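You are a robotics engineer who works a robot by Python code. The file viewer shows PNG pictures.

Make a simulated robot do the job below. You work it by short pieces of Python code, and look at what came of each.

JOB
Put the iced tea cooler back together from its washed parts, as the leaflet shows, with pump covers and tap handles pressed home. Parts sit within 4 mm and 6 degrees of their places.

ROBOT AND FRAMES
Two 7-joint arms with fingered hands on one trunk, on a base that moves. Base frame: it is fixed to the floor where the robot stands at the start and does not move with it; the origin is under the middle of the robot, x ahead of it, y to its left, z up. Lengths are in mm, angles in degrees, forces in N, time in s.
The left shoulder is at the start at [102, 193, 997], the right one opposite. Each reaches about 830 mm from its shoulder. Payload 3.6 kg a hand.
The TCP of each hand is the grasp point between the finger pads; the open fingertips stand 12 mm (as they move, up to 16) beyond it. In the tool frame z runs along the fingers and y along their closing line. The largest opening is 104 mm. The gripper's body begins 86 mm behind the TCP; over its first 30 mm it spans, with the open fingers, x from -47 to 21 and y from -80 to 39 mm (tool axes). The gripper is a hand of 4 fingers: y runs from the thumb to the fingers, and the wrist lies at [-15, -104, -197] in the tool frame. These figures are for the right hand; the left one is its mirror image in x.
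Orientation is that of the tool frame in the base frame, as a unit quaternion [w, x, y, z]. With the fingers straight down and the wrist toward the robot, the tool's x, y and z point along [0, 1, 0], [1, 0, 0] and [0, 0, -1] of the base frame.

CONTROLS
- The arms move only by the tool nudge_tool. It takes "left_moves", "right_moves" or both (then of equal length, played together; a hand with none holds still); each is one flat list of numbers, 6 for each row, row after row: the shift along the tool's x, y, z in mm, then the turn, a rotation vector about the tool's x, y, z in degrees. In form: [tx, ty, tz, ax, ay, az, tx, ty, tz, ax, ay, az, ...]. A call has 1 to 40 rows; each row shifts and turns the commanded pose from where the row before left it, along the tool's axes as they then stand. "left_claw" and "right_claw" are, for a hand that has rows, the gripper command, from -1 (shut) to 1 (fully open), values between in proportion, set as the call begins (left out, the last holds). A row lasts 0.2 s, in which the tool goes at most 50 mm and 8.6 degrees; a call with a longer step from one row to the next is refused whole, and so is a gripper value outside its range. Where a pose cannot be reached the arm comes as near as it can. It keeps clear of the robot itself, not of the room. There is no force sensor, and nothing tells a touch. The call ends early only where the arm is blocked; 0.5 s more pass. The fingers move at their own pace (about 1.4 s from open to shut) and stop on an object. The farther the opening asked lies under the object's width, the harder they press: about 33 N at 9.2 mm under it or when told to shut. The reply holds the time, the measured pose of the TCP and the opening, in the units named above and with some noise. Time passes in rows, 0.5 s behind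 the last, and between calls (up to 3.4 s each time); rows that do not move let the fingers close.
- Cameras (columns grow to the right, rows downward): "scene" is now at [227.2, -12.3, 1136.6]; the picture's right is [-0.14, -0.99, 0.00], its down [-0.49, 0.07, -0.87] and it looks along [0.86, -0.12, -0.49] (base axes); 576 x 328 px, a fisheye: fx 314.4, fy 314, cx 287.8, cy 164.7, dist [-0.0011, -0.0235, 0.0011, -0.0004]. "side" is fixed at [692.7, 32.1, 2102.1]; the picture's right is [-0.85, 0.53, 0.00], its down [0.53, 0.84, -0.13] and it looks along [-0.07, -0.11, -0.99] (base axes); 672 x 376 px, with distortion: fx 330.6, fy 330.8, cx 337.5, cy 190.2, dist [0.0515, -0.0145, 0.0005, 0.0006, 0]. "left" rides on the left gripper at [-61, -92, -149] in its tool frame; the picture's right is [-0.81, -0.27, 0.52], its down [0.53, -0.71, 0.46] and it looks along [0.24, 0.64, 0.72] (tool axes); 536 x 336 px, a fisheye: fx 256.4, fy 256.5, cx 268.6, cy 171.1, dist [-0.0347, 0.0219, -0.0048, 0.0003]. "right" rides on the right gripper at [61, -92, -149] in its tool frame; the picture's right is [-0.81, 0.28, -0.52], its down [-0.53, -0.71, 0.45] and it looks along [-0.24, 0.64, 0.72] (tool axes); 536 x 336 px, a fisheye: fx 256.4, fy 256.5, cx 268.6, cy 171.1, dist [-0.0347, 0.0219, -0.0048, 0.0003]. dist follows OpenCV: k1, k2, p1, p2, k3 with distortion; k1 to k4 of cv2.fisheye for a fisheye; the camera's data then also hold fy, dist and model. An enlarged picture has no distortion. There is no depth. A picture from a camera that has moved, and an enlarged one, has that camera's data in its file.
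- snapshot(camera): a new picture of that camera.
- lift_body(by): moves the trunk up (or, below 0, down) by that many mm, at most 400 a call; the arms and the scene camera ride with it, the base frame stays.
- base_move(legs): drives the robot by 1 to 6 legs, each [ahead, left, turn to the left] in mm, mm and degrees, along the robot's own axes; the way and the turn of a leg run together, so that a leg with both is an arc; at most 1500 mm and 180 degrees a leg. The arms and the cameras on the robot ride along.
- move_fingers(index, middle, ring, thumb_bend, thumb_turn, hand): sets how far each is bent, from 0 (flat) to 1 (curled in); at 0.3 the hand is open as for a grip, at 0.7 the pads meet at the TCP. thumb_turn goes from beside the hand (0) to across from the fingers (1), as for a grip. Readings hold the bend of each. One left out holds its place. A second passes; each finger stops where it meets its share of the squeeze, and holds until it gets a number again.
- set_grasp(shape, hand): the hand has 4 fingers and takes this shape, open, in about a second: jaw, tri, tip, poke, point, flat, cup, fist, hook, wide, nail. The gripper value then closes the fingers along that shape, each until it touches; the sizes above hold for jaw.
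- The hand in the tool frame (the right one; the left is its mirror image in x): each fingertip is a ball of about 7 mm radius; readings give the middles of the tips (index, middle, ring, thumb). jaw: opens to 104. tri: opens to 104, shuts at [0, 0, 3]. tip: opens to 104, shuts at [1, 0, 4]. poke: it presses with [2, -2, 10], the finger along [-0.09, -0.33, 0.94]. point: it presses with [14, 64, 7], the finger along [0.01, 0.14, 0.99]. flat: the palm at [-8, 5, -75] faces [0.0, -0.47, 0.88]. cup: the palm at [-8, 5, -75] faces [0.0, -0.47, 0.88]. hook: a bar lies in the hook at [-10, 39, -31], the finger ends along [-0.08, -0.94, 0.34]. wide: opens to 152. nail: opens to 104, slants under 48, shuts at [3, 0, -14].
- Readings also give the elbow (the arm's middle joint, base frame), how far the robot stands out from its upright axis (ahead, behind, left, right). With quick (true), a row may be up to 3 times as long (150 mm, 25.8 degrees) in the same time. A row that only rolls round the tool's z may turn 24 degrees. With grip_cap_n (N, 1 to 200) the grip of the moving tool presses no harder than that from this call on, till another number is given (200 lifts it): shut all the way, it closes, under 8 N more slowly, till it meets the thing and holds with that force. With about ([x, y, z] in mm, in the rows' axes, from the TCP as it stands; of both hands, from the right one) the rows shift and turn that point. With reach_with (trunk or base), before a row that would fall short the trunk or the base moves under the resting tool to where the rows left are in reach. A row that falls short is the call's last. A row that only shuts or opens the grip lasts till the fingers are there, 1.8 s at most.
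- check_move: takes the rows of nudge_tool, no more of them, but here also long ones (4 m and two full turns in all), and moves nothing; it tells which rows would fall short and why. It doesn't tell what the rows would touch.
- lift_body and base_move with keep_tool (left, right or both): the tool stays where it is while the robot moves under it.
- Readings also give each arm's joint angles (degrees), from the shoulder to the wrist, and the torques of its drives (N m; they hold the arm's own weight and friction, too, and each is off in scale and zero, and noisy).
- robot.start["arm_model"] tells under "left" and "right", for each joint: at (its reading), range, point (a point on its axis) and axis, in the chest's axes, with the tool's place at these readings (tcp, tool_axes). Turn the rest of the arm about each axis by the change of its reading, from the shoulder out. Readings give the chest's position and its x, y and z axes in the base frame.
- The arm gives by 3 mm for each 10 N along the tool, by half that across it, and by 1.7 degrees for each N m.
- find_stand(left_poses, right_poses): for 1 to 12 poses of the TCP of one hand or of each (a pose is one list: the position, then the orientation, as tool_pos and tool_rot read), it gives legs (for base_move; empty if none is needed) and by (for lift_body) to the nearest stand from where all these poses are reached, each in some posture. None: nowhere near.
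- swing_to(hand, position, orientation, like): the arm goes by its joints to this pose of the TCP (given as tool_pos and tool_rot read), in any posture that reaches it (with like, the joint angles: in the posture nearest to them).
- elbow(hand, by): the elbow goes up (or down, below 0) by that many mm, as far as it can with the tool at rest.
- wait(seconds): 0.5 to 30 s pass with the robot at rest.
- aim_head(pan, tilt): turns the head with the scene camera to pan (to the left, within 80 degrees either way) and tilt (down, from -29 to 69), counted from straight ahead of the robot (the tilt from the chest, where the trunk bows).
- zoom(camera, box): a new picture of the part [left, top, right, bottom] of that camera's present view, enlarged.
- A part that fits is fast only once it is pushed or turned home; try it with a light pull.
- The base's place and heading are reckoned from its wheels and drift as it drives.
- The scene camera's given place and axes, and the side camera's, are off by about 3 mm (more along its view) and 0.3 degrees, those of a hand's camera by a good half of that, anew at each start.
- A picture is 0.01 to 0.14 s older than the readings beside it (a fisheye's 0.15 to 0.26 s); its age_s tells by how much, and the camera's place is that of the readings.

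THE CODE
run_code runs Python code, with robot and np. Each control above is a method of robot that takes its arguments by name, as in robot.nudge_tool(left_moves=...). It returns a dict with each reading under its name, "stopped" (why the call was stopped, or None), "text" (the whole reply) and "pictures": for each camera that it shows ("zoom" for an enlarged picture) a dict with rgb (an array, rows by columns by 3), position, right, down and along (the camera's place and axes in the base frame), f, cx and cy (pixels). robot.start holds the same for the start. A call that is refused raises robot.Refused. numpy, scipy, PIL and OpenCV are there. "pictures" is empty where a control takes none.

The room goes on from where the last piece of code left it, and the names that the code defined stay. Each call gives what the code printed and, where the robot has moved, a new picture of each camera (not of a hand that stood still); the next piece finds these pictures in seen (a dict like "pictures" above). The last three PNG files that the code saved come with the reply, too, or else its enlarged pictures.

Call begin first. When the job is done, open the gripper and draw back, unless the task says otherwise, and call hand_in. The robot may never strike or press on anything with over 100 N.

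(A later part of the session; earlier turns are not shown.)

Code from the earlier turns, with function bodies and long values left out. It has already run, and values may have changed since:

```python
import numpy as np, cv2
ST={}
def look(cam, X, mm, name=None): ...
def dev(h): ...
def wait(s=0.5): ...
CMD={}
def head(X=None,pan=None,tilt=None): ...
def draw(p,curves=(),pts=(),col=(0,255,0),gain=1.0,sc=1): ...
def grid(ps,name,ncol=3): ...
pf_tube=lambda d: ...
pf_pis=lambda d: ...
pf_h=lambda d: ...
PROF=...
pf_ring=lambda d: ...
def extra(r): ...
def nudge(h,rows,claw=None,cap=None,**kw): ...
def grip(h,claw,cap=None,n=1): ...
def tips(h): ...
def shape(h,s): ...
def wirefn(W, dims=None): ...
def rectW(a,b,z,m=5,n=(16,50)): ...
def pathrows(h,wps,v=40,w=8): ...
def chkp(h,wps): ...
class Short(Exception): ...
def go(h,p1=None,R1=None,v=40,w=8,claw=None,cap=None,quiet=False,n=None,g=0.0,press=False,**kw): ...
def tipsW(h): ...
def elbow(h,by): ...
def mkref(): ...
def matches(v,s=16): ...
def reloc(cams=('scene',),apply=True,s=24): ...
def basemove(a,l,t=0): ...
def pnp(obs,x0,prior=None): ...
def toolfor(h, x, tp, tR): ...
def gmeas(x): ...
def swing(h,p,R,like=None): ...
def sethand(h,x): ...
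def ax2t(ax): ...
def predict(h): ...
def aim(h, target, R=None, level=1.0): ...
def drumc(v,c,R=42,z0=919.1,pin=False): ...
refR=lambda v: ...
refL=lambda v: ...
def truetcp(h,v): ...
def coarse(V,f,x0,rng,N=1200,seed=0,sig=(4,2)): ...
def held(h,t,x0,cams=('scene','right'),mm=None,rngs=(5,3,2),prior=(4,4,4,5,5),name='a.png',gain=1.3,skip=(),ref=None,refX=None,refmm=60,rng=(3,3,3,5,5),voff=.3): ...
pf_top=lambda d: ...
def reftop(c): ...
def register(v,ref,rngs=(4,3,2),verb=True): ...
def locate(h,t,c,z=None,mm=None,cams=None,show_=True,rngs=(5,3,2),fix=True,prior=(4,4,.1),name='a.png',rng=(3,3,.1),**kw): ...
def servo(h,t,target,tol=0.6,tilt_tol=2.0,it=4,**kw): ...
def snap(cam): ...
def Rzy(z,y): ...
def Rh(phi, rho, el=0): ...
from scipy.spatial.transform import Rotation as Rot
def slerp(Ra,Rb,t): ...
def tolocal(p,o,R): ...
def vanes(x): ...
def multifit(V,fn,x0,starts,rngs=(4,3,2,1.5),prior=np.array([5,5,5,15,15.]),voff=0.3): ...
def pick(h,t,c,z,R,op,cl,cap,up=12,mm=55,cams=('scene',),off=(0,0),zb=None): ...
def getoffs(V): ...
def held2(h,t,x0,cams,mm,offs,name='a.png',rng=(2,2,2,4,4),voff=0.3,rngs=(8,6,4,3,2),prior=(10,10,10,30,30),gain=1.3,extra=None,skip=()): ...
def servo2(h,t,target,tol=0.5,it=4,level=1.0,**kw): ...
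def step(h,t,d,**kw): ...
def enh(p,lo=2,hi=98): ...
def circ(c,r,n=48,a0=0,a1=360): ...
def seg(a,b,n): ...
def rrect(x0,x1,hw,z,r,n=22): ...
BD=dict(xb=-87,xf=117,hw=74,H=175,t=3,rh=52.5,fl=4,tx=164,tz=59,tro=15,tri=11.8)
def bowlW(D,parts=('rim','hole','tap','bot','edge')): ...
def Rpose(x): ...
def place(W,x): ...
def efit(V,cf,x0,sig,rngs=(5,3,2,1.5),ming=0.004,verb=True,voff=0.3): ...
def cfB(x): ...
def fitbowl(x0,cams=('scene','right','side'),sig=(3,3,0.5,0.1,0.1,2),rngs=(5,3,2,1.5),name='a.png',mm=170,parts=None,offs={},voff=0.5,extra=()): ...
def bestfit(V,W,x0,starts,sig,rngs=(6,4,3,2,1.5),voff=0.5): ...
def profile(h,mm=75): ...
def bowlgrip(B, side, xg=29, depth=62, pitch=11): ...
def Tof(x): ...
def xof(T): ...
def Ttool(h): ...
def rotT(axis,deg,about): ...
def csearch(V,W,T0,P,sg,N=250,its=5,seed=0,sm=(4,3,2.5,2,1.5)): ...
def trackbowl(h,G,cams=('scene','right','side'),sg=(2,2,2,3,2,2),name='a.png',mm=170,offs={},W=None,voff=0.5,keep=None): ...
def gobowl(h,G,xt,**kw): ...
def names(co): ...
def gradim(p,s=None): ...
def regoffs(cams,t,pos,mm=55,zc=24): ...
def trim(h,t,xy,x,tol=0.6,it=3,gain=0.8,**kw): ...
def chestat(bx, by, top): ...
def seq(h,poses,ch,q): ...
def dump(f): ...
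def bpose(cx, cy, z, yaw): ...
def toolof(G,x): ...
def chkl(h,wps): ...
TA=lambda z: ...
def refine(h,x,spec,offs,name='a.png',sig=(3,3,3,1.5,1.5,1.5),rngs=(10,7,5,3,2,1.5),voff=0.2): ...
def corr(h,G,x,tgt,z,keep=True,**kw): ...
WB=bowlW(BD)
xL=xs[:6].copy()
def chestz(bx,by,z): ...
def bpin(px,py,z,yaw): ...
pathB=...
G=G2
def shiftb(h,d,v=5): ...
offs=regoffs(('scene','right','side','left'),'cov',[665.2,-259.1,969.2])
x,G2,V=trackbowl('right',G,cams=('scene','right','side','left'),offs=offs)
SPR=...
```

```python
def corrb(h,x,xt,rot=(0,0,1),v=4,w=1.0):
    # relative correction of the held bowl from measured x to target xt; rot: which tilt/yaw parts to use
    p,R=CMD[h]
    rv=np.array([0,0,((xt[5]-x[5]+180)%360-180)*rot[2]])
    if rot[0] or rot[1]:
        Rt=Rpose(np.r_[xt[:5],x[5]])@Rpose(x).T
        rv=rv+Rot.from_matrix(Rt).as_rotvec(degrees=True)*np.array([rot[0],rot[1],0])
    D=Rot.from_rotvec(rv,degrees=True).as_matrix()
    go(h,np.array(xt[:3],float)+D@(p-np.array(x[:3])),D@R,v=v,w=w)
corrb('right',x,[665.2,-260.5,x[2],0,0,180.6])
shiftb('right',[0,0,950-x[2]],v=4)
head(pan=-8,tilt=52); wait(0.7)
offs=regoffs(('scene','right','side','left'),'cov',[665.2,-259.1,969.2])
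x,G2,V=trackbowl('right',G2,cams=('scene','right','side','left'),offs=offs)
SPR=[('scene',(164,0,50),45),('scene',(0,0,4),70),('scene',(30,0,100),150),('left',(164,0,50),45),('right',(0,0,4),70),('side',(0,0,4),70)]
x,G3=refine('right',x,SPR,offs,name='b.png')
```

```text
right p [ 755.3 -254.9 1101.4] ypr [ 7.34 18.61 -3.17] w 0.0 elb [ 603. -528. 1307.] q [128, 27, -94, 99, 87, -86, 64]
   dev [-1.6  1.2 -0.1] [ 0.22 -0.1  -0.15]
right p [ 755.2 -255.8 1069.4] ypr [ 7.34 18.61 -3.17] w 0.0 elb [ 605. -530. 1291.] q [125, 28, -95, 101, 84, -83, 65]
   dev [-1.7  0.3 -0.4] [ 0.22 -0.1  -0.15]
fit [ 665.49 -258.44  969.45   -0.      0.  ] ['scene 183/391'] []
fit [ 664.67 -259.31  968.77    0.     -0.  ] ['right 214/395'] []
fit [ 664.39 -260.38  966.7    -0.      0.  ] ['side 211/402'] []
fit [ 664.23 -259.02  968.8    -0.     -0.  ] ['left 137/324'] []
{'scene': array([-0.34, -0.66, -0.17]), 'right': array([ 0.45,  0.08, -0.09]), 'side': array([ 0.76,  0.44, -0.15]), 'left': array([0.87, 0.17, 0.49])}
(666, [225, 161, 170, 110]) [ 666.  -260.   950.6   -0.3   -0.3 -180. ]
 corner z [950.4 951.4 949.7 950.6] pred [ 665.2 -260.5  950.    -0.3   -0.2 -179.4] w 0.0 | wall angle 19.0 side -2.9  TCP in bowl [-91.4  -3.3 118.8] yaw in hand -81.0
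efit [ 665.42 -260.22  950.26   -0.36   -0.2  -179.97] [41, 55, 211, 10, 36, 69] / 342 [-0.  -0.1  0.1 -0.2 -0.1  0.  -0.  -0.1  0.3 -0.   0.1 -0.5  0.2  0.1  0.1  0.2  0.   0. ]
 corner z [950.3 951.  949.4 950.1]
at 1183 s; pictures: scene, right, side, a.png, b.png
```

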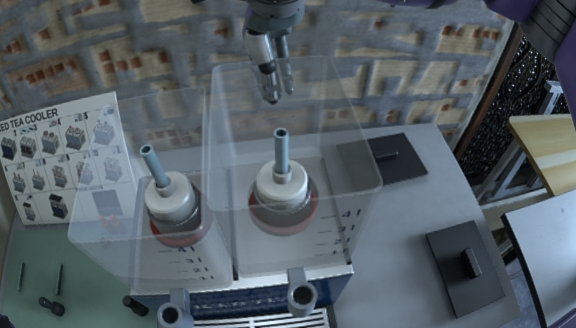

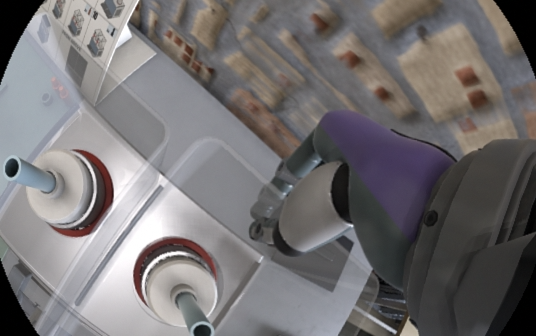

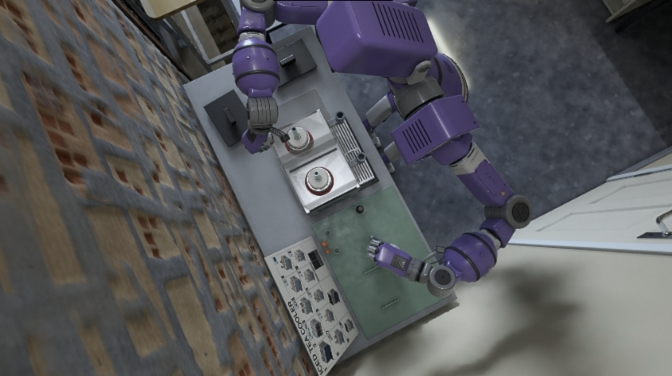

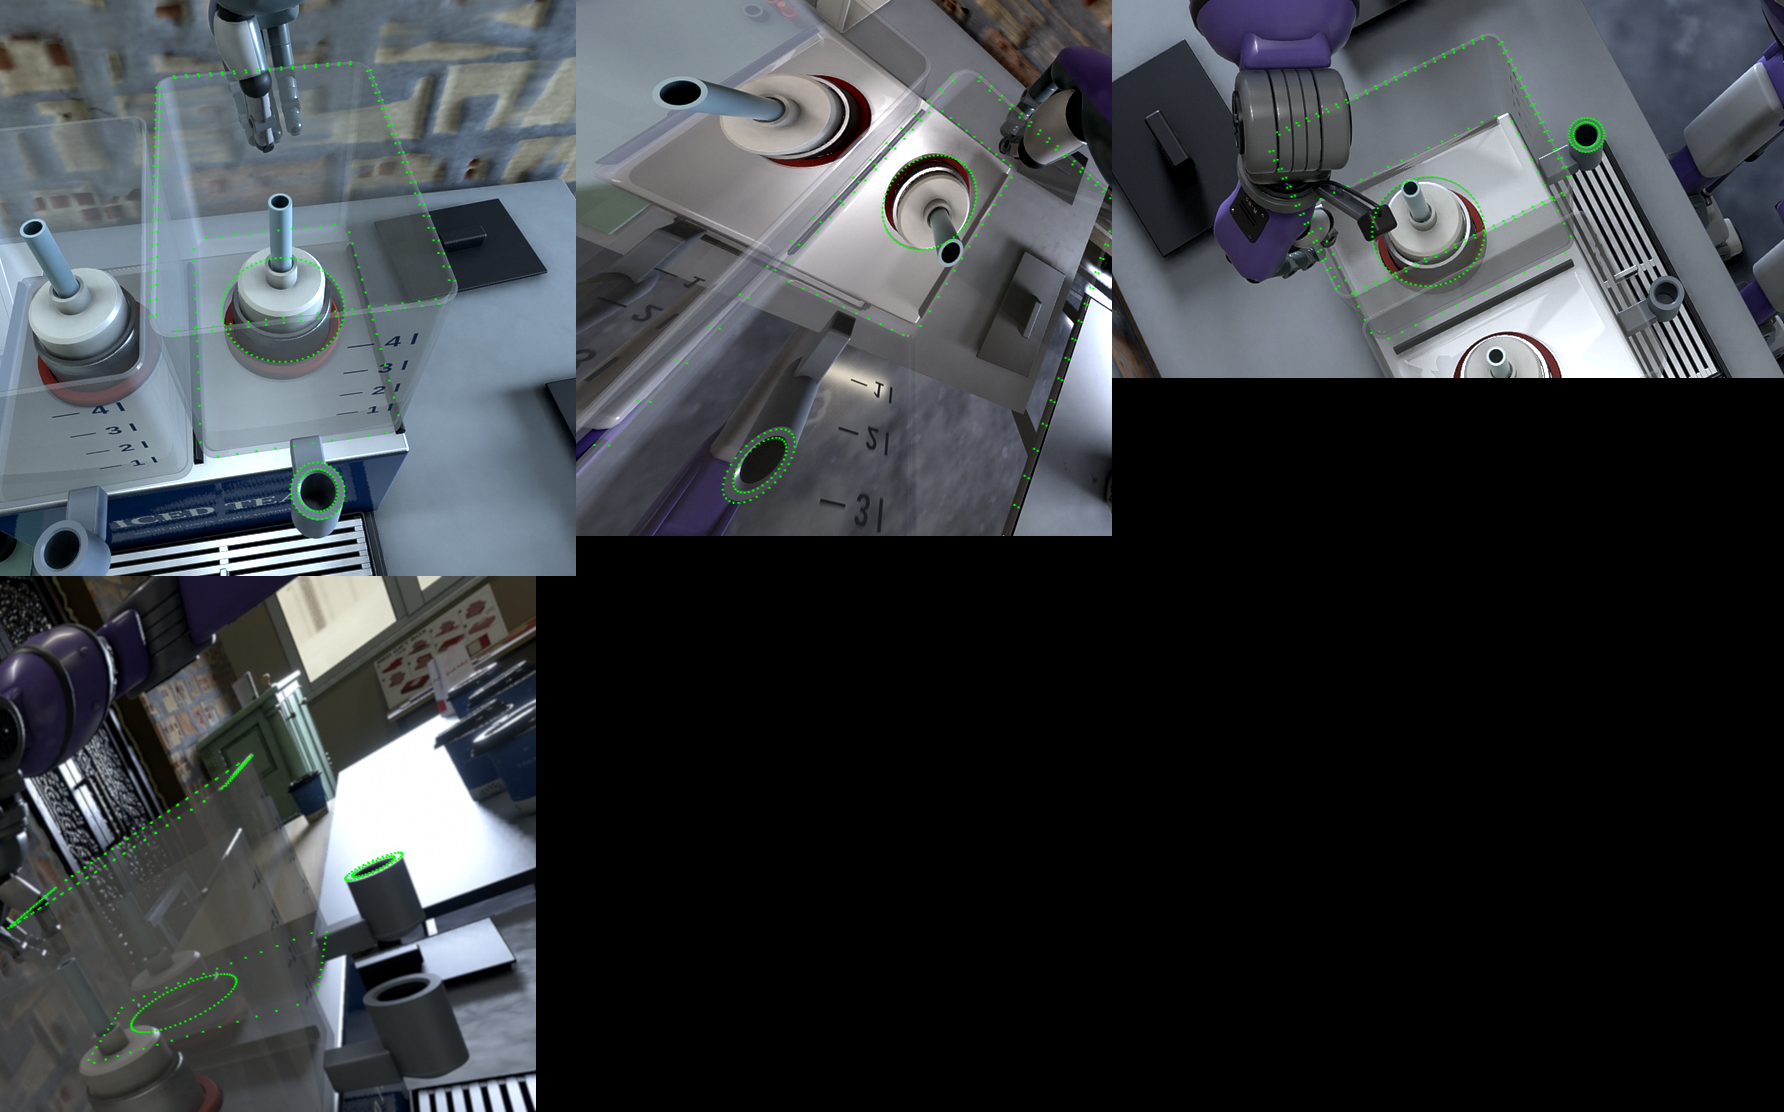

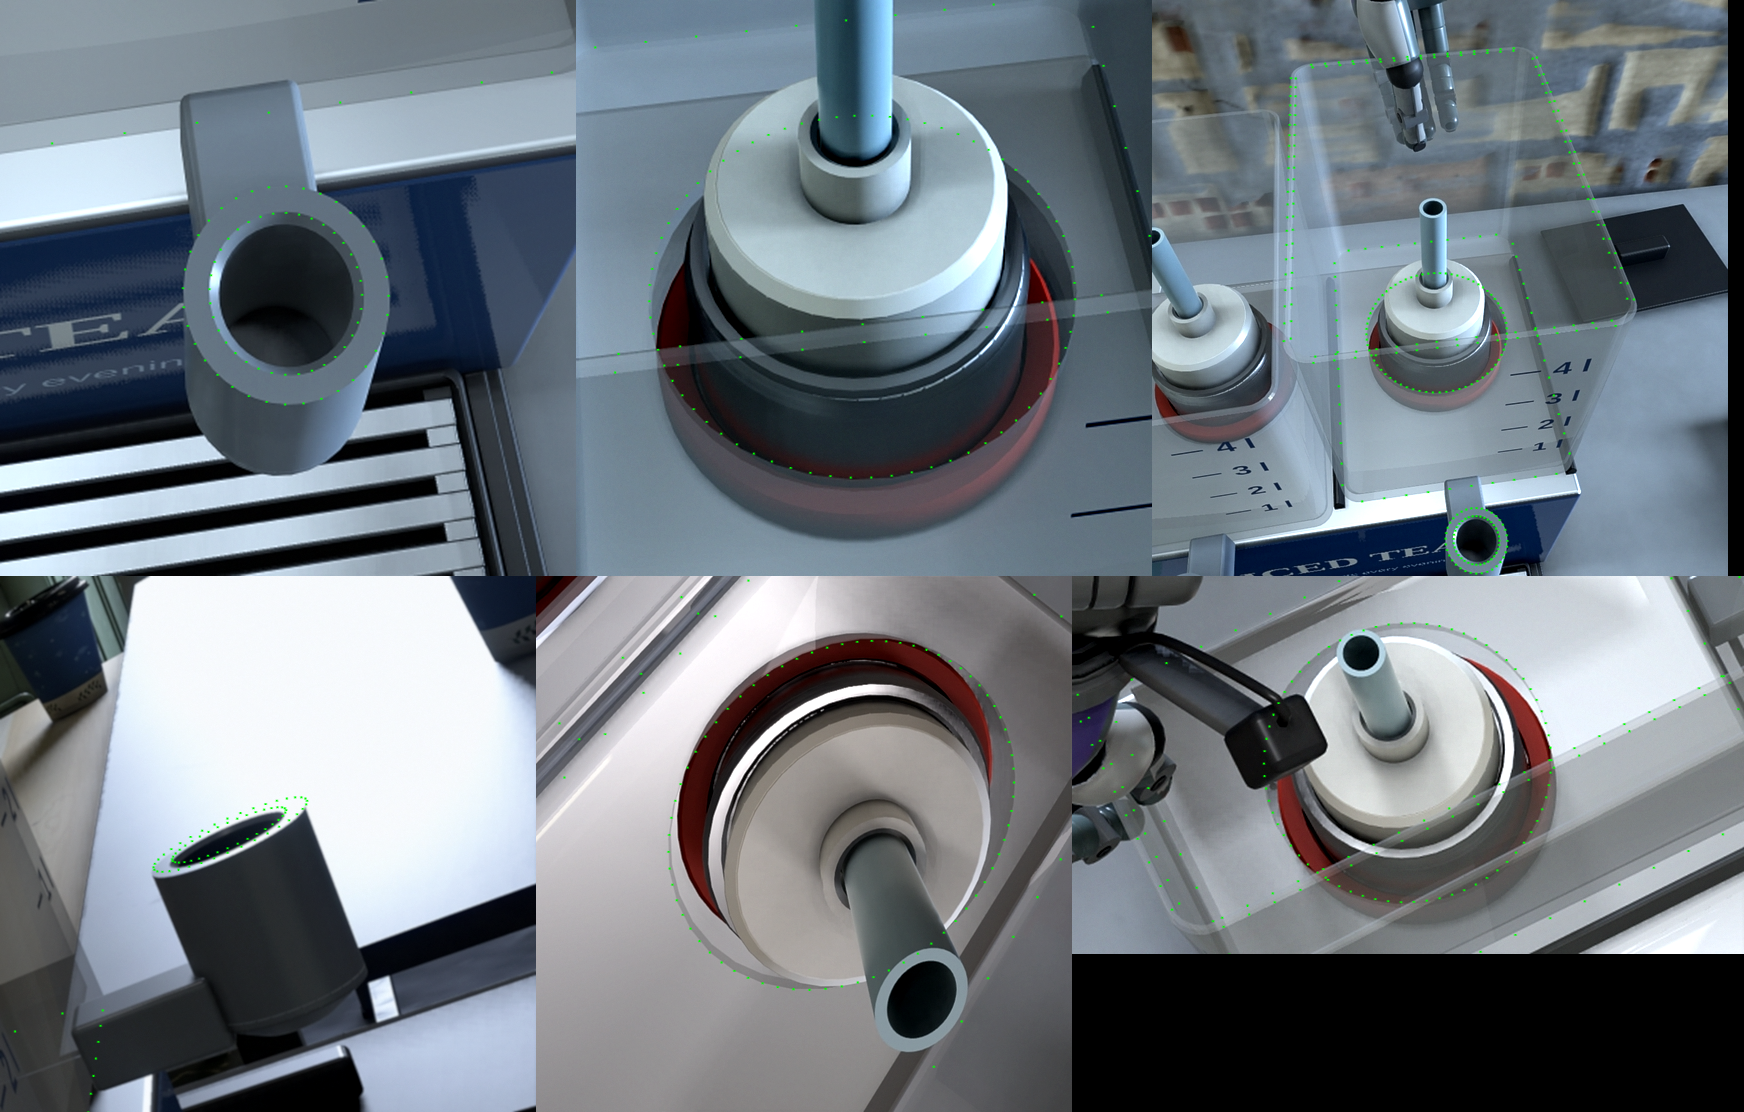

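```python
G=G3
corrb('right',x,[665.0,-259.3,935,0,0,180.6],v=3,w=0.5)
wait(0.7)
offs=regoffs(('scene','right','side','left'),'cov',[665.2,-259.1,969.2])
x=xof(Ttool('right')@G)
x,G3=refine('right',x,SPR,offs,name='b.png')
```

```text
right p [ 754.8 -254.1 1055.1] ypr [ 7.87 18.96 -3.41] w 0.0 elb [ 607. -531. 1288.] q [125, 27, -97, 101, 83, -82, 65]
   dev [-1.6  0.2  0.6] [-0.05  0.21 -0.12]
fit [ 665.55 -258.45  969.32   -0.     -0.  ] ['scene 183/391'] []
fit [ 665.59 -259.34  968.3     0.      0.  ] ['right 207/395'] []
fit [ 664.4  -260.42  966.52    0.      0.  ] ['side 204/402'] []
fit [ 664.2  -258.96  968.81   -0.     -0.  ] ['left 137/324'] []
{'scene': array([-0.32, -0.65, -0.17]), 'right': array([-0.52,  0.02,  0.08]), 'side': array([ 0.74,  0.42, -0.15]), 'left': array([0.88, 0.17, 0.5 ])}
efit [ 664.46 -259.42  935.01   -0.07    0.16 -179.21] [41, 37, 175, 23, 33, 58] / 342 [-0.1 -0.1  0.1 -0.1 -0.1 -0.  -0.1  0.1  0.3  0.1  0.1 -0.4  0.1 -0.1  0.1  0.2  0.1 -0. ]
 corner z [935.4 934.8 935.3 934.7]
at 1185 s; pictures: scene, right, side, b.png
```

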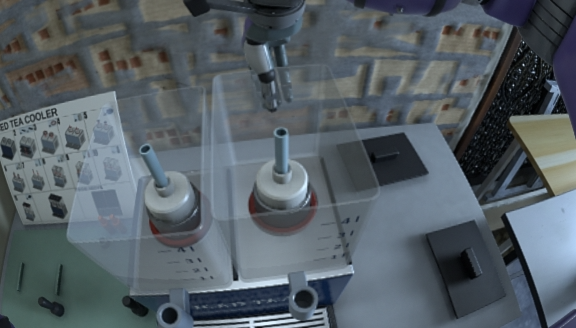

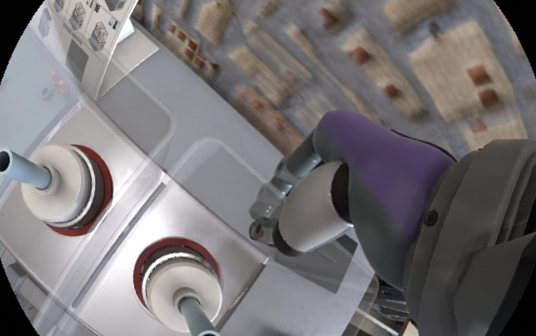

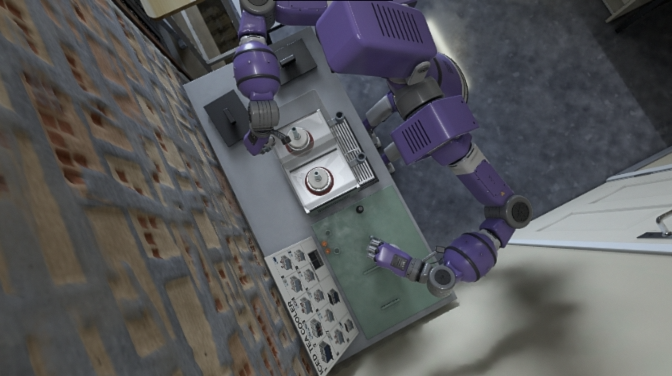

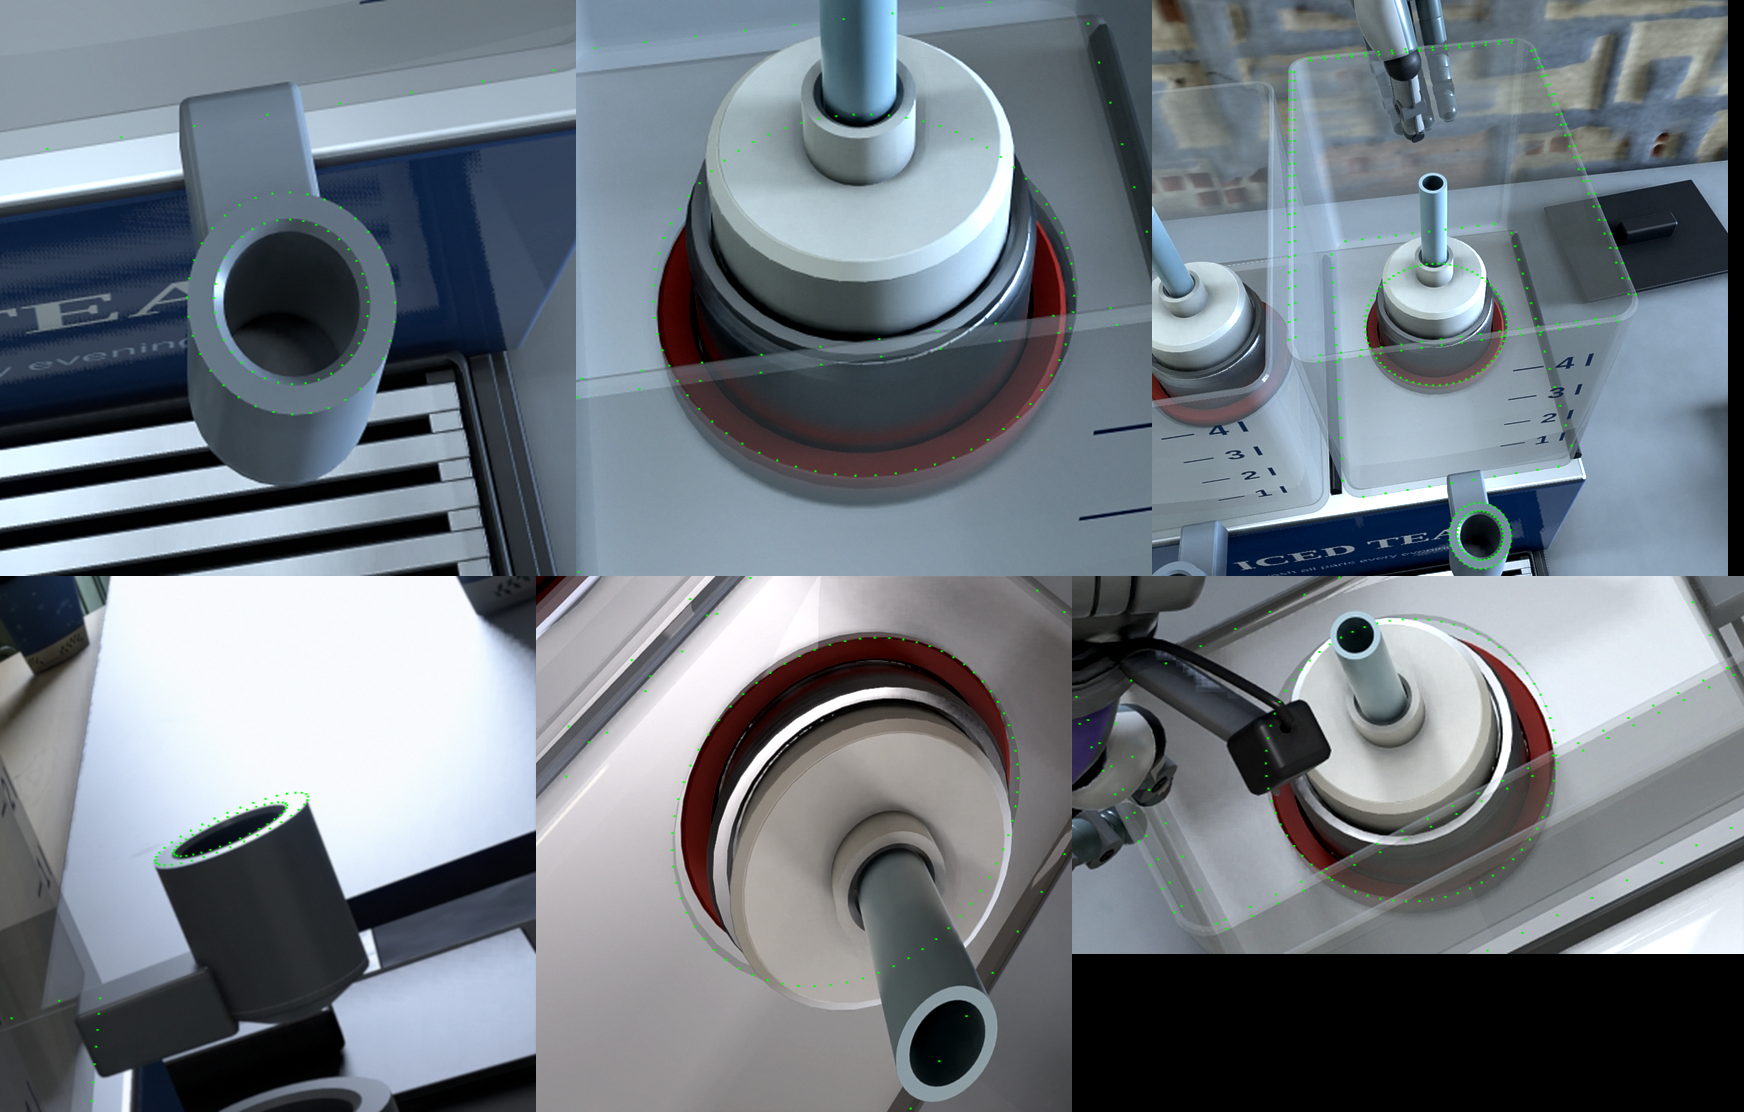

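```python
G=G3
shiftb('right',[0.5,0.3,-8],v=2)
print(ST['right_joint torques'])
shiftb('right',[0,0,-8.3],v=2)
print(ST['right_joint torques'])
wait(0.7)
offs=regoffs(('scene','right','side','left'),'cov',[665.2,-259.1,969.2])
x=xof(Ttool('right')@G)
x,G3=refine('right',x,SPR,offs,name='b.png')
```

```text
right p [ 755.9 -254.  1046.5] ypr [ 7.89 18.88 -3.33] w 0.0 elb [ 611. -527. 1283.] q [124, 27, -97, 101, 82, -81, 66]
   dev [-1. -0. -0.] [ 0.04  0.15 -0.13]
[19.11, 0.98, 11.23, -1.36, 0.12, 0.03, 0.26]
right p [ 755.6 -254.1 1042.3] ypr [ 7.82 18.78 -3.25] w 0.0 elb [ 607. -531. 1281.] q [124, 27, -98, 101, 81, -81, 66]
   dev [-1.3 -0.2  4.1] [ 0.12  0.06 -0.22]
[14.7, 0.17, 8.14, -1.52, 0.45, -0.28, 0.19]
fit [ 665.52 -258.45  969.25   -0.     -0.  ] ['scene 193/391'] []
fit [ 664.83 -259.61  968.74    0.     -0.  ] ['right 200/394'] []
fit [ 664.43 -260.16  967.35    0.      0.  ] ['side 184/402'] []
fit [ 664.07 -258.78  968.78    0.     -0.  ] ['left 147/324'] []
{'scene': array([-0.27, -0.66, -0.13]), 'right': array([ 0.26,  0.34, -0.14]), 'side': array([ 0.73,  0.43, -0.15]), 'left': array([0.94, 0.16, 0.59])}
efit [ 664.61 -259.44  921.94   -0.17   -0.3  -178.97] [18, 43, 152, 24, 33, 45] / 342 [-0.1  0.2 -0.  -0.  -0.2  0.  -0.  -0.1  0.   0.1  0.   0.   0.   0.   0.   0.1  0.1 -0. ]
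 corner z [921.5 922.6 921.1 922.2]
at 1189 s; pictures: scene, right, side, b.png
```

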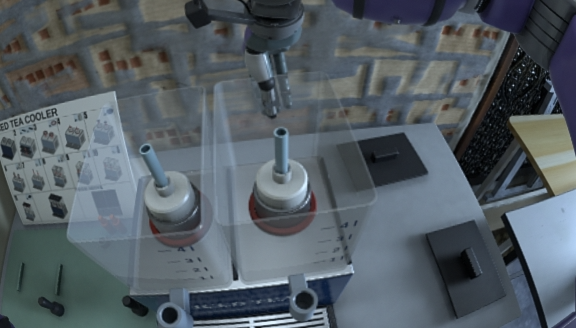

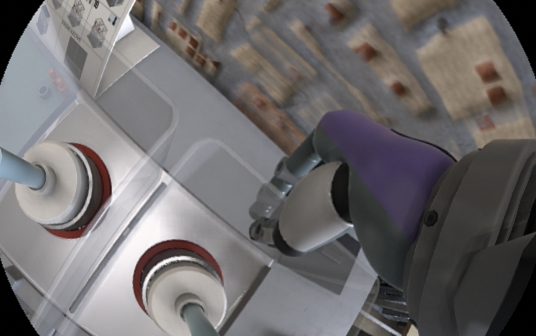

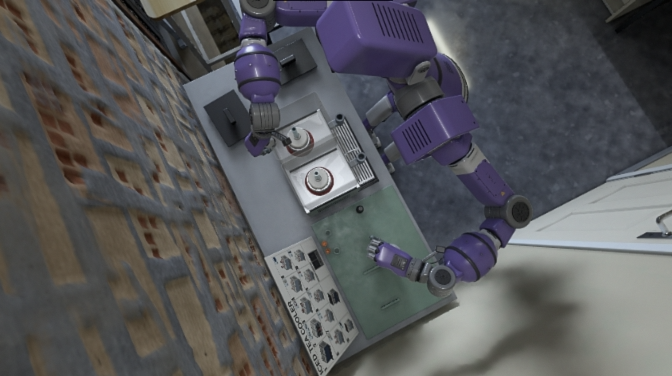

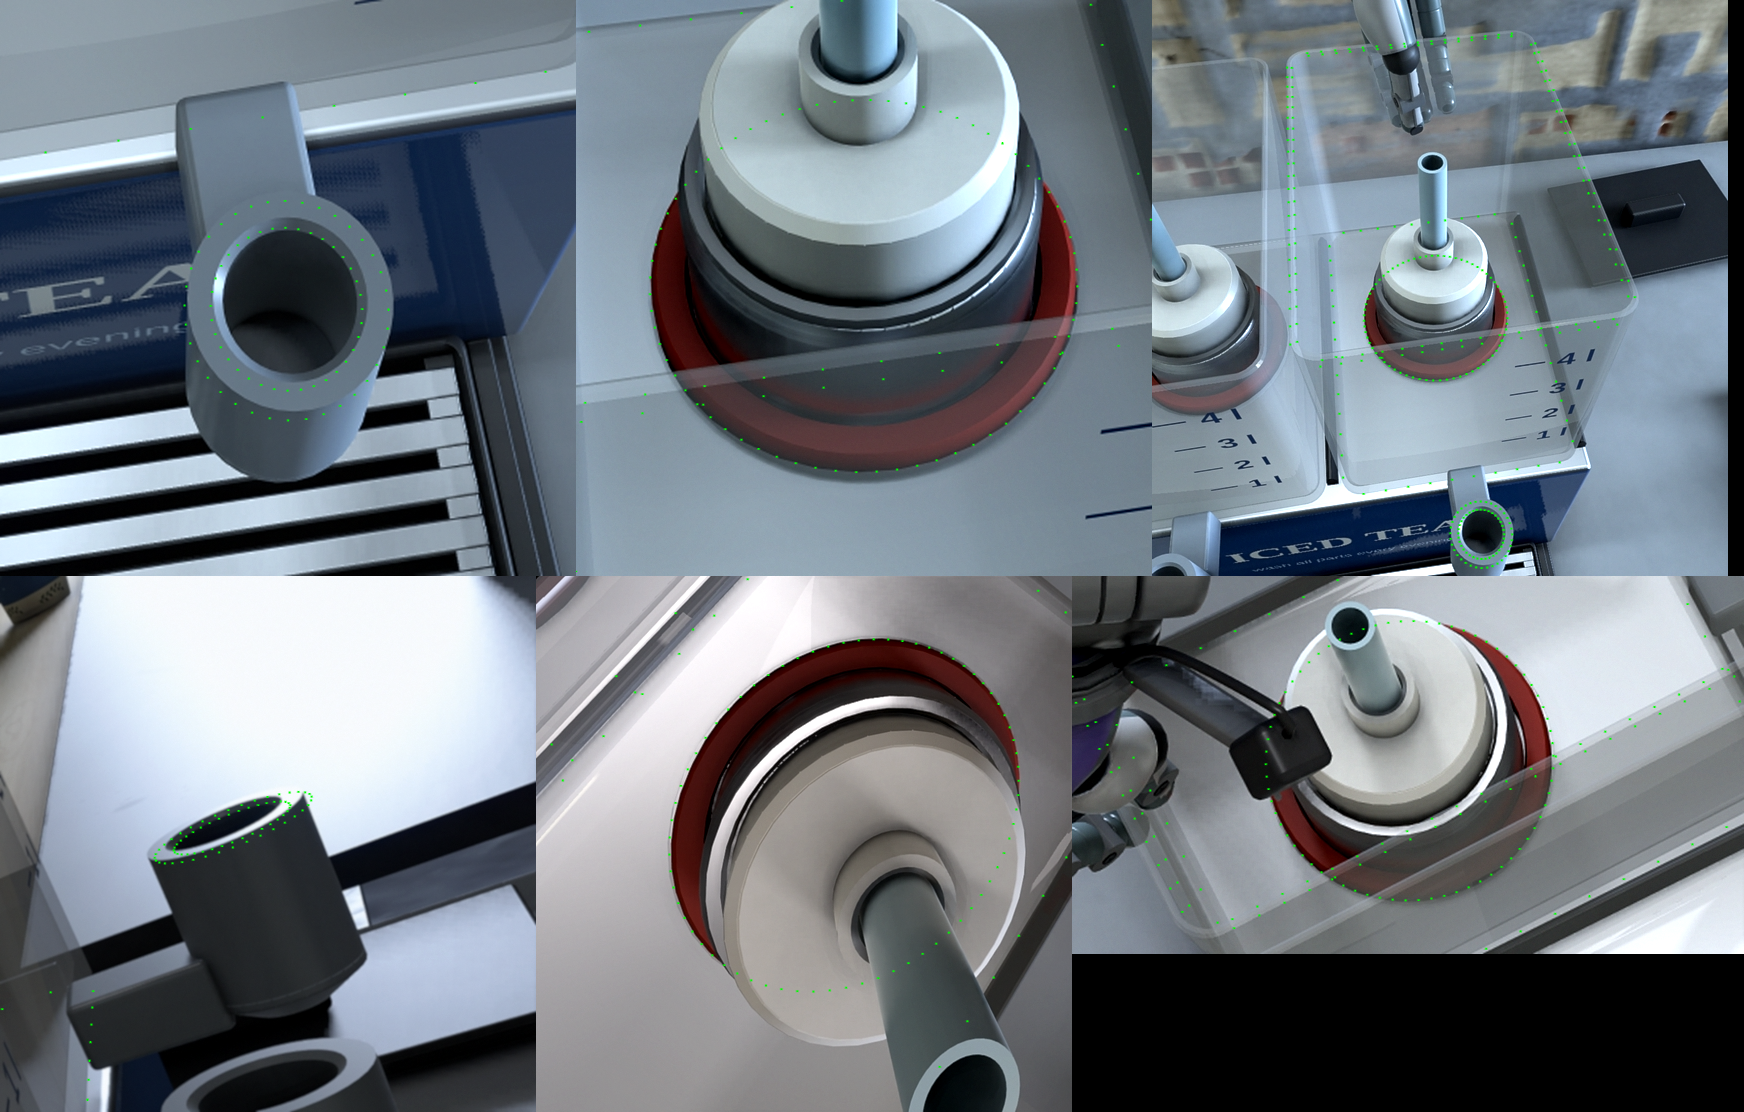

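```python
V=[look('scene',[548,-335,922],30),look('scene',[548,-180,922],30),look('right',[752,-182,922],35),look('right',[752,-335,922],35),look('left',[520,-262,950],60),look('side',[752,-335,922],45)]
grid([draw(enh(p,1,99),curves=place(WB,x)+place(WB,np.array(xL))) for p in V],'a.png',3)
```

```text
at 1189 s; pictures: a.png
```

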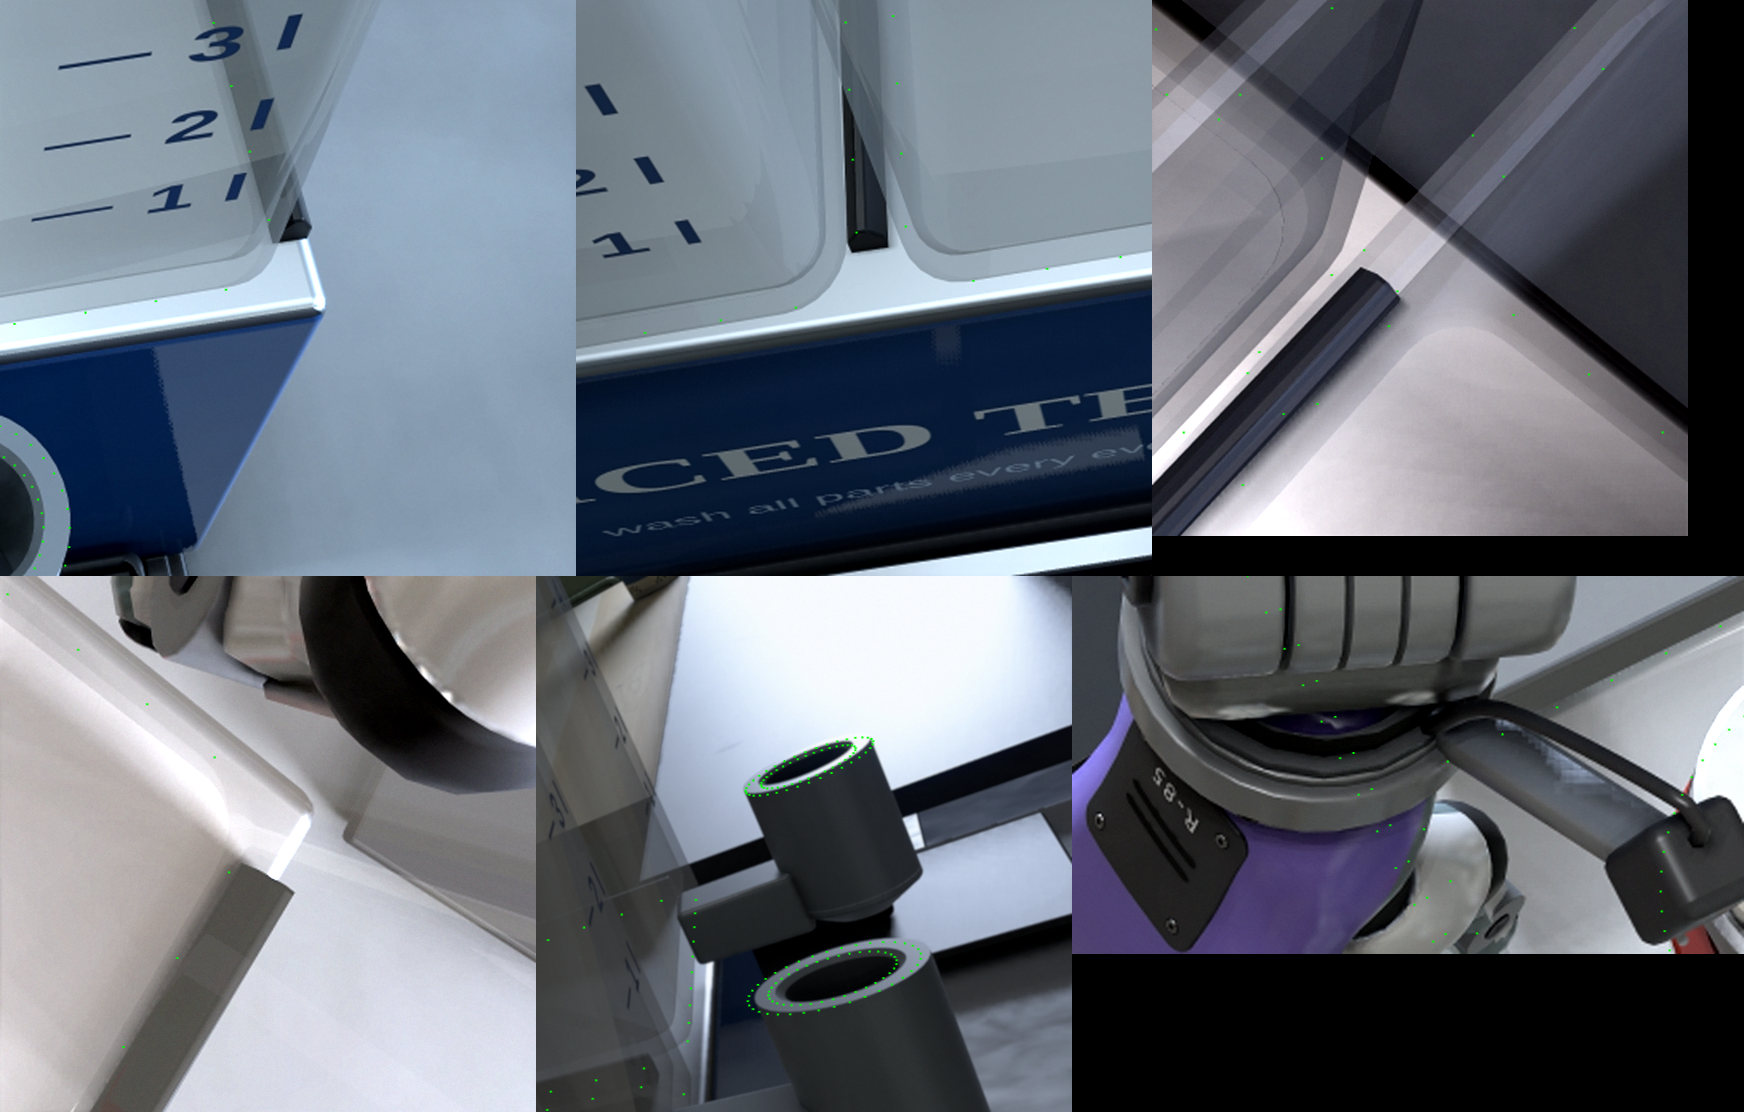

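```python
shiftb('right',[0,0,2.0],v=2)
grip('right',-0.4,20,6)
wait(0.7); print(dev('right'))
offs=regoffs(('scene','right','side','left'),'cov',[665.2,-259.1,969.2])
SPR2=[('scene',(164,0,50),45),('scene',(0,0,4),70),('scene',(30,0,100),150),('left',(164,0,50),45),('right',(0,0,4),70),('side',(164,0,50),45)]
x,_=refine(None,np.array([664.6,-259.4,920.5,0,0,181.0]),SPR2,offs,name='b.png')
```

```text
right p [ 757.1 -253.2 1041.9] ypr [ 7.92 18.88 -3.16] w 0.0 elb [ 611. -528. 1278.] q [124, 27, -98, 101, 82, -81, 66]
   dev [0.2 0.8 1.7] [ 0.2   0.16 -0.15]
(array([-1.76,  0.8 , -0.35]), array([ 0.2 ,  0.16, -0.15]))
fit [ 665.51 -258.43  969.35   -0.      0.  ] ['scene 193/391'] []
fit [ 664.93 -259.59  967.89    0.     -0.  ] ['right 203/394'] []
fit [ 664.42 -260.19  967.23    0.      0.  ] ['side 190/402'] []
fit [ 664.21 -258.99  968.85   -0.      0.  ] ['left 142/324'] []
{'scene': array([-0.31, -0.67, -0.16]), 'right': array([ 0.04,  0.09, -0.03]), 'side': array([ 0.74,  0.42, -0.15]), 'left': array([0.88, 0.18, 0.46])}
efit [ 664.87 -259.76  920.78   -0.24   -0.49  181.16] [38, 34, 169, 47, 42, 43] / 342 [-0.2 -0.1  0.   0.   0.1  0.1 -0.   0.   0.1  0.2  0.1 -0.2 -0.2 -0.   0.   0.2 -0.  -0. ]
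 corner z [920.1 921.9 919.4 921.2]
at 1192 s; pictures: scene, right, side, b.png
```

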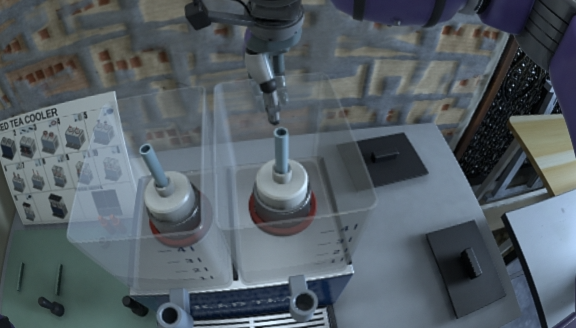

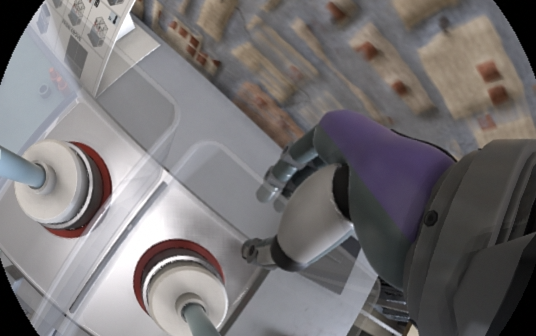

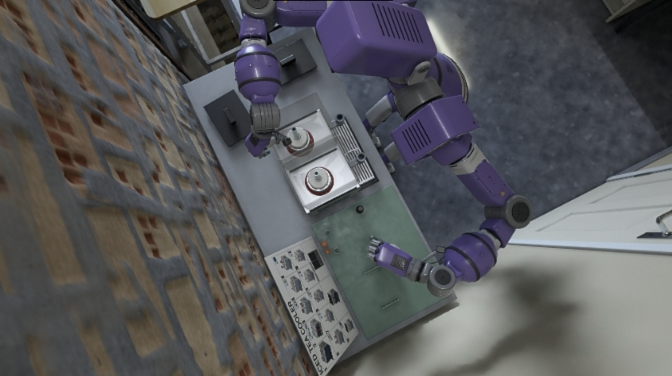

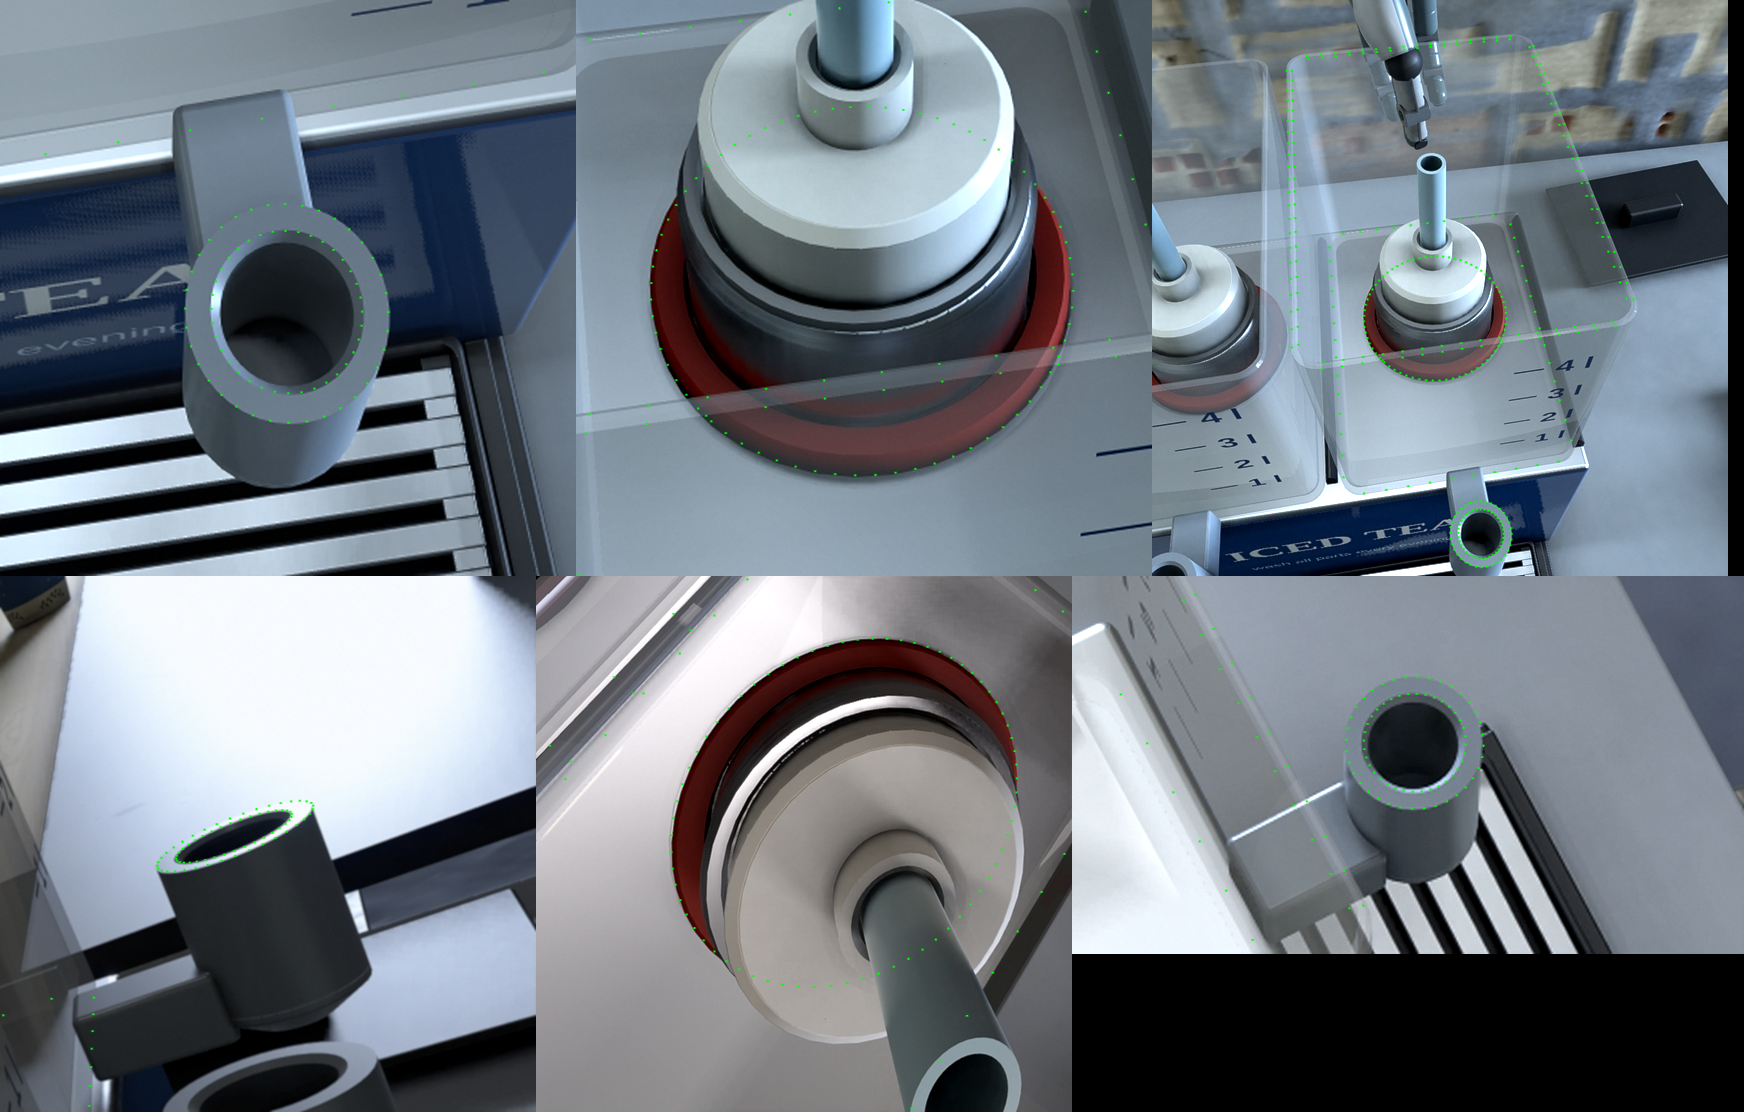

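```python
shiftb('right',[0,0,50],v=8)
shiftb('right',[0,0,60],v=15)
wait(0.7)
offs=regoffs(('scene','side','left'),'cov',[665.2,-259.1,969.2])
SPR3=[('scene',(164,0,50),45),('scene',(0,0,4),70),('scene',(30,0,100),150),('left',(164,0,50),45),('side',(30,0,100),150),('side',(164,0,50),45)]
xR,_=refine(None,np.array([664.6,-259.6,919.4,0,0,181.1]),SPR3,offs,name='b.png')
xL2,_=refine(None,np.array(xL),SPR3,offs,name='c.png')
```

```text
right p [ 755.3 -253.6 1091.1] ypr [ 7.75 18.87 -3.18] w 30.8 elb [ 605. -527. 1304.] q [127, 27, -95, 99, 86, -85, 63]
   dev [-1.6  0.4  0.9] [ 0.18  0.16 -0.31]
right p [ 755.3 -254.4 1150.9] ypr [ 7.74 19.03 -3.18] w 30.8 elb [ 599. -522. 1327.] q [132, 26, -90, 95, 91, -90, 60]
   dev [-1.6 -0.4  0.7] [ 0.16  0.32 -0.32]
fit [ 665.6  -258.45  969.38   -0.     -0.  ] ['scene 178/391'] []
fit [ 664.39 -260.34  966.81   -0.      0.  ] ['side 224/402'] []
fit [ 664.39 -259.46  968.72   -0.     -0.  ] ['left 150/324'] []
{'scene': array([-0.38, -0.65, -0.2 ]), 'side': array([ 0.76,  0.44, -0.15]), 'left': array([0.87, 0.2 , 0.42])}
efit [ 665.14 -259.37  921.66   -0.01   -0.68  181.22] [35, 38, 199, 35, 194, 51] / 342 [-0.3 -0.2  0.  -0.   0.1 -0.1 -0.1  0.   0.3  0.1  0.1 -0.3 -0.  -0.2  0.1  0.3  0.1 -0. ]
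 corner z [920.3 922.8 920.2 922.7]
efit [ 662.1  -100.09  921.78   -0.28   -0.73  181.15] [36, 36, 200, 34, 155, 39] / 342 [-0.2 -0.1 -0.   0.1 -0.1  0.  -0.1  0.   0.1 -0.1  0.1 -0.1  0.  -0.   0.   0.3  0.  -0. ]
 corner z [920.7 923.3 919.9 922.5]
at 1197 s; pictures: scene, right, side, b.png, c.png
```

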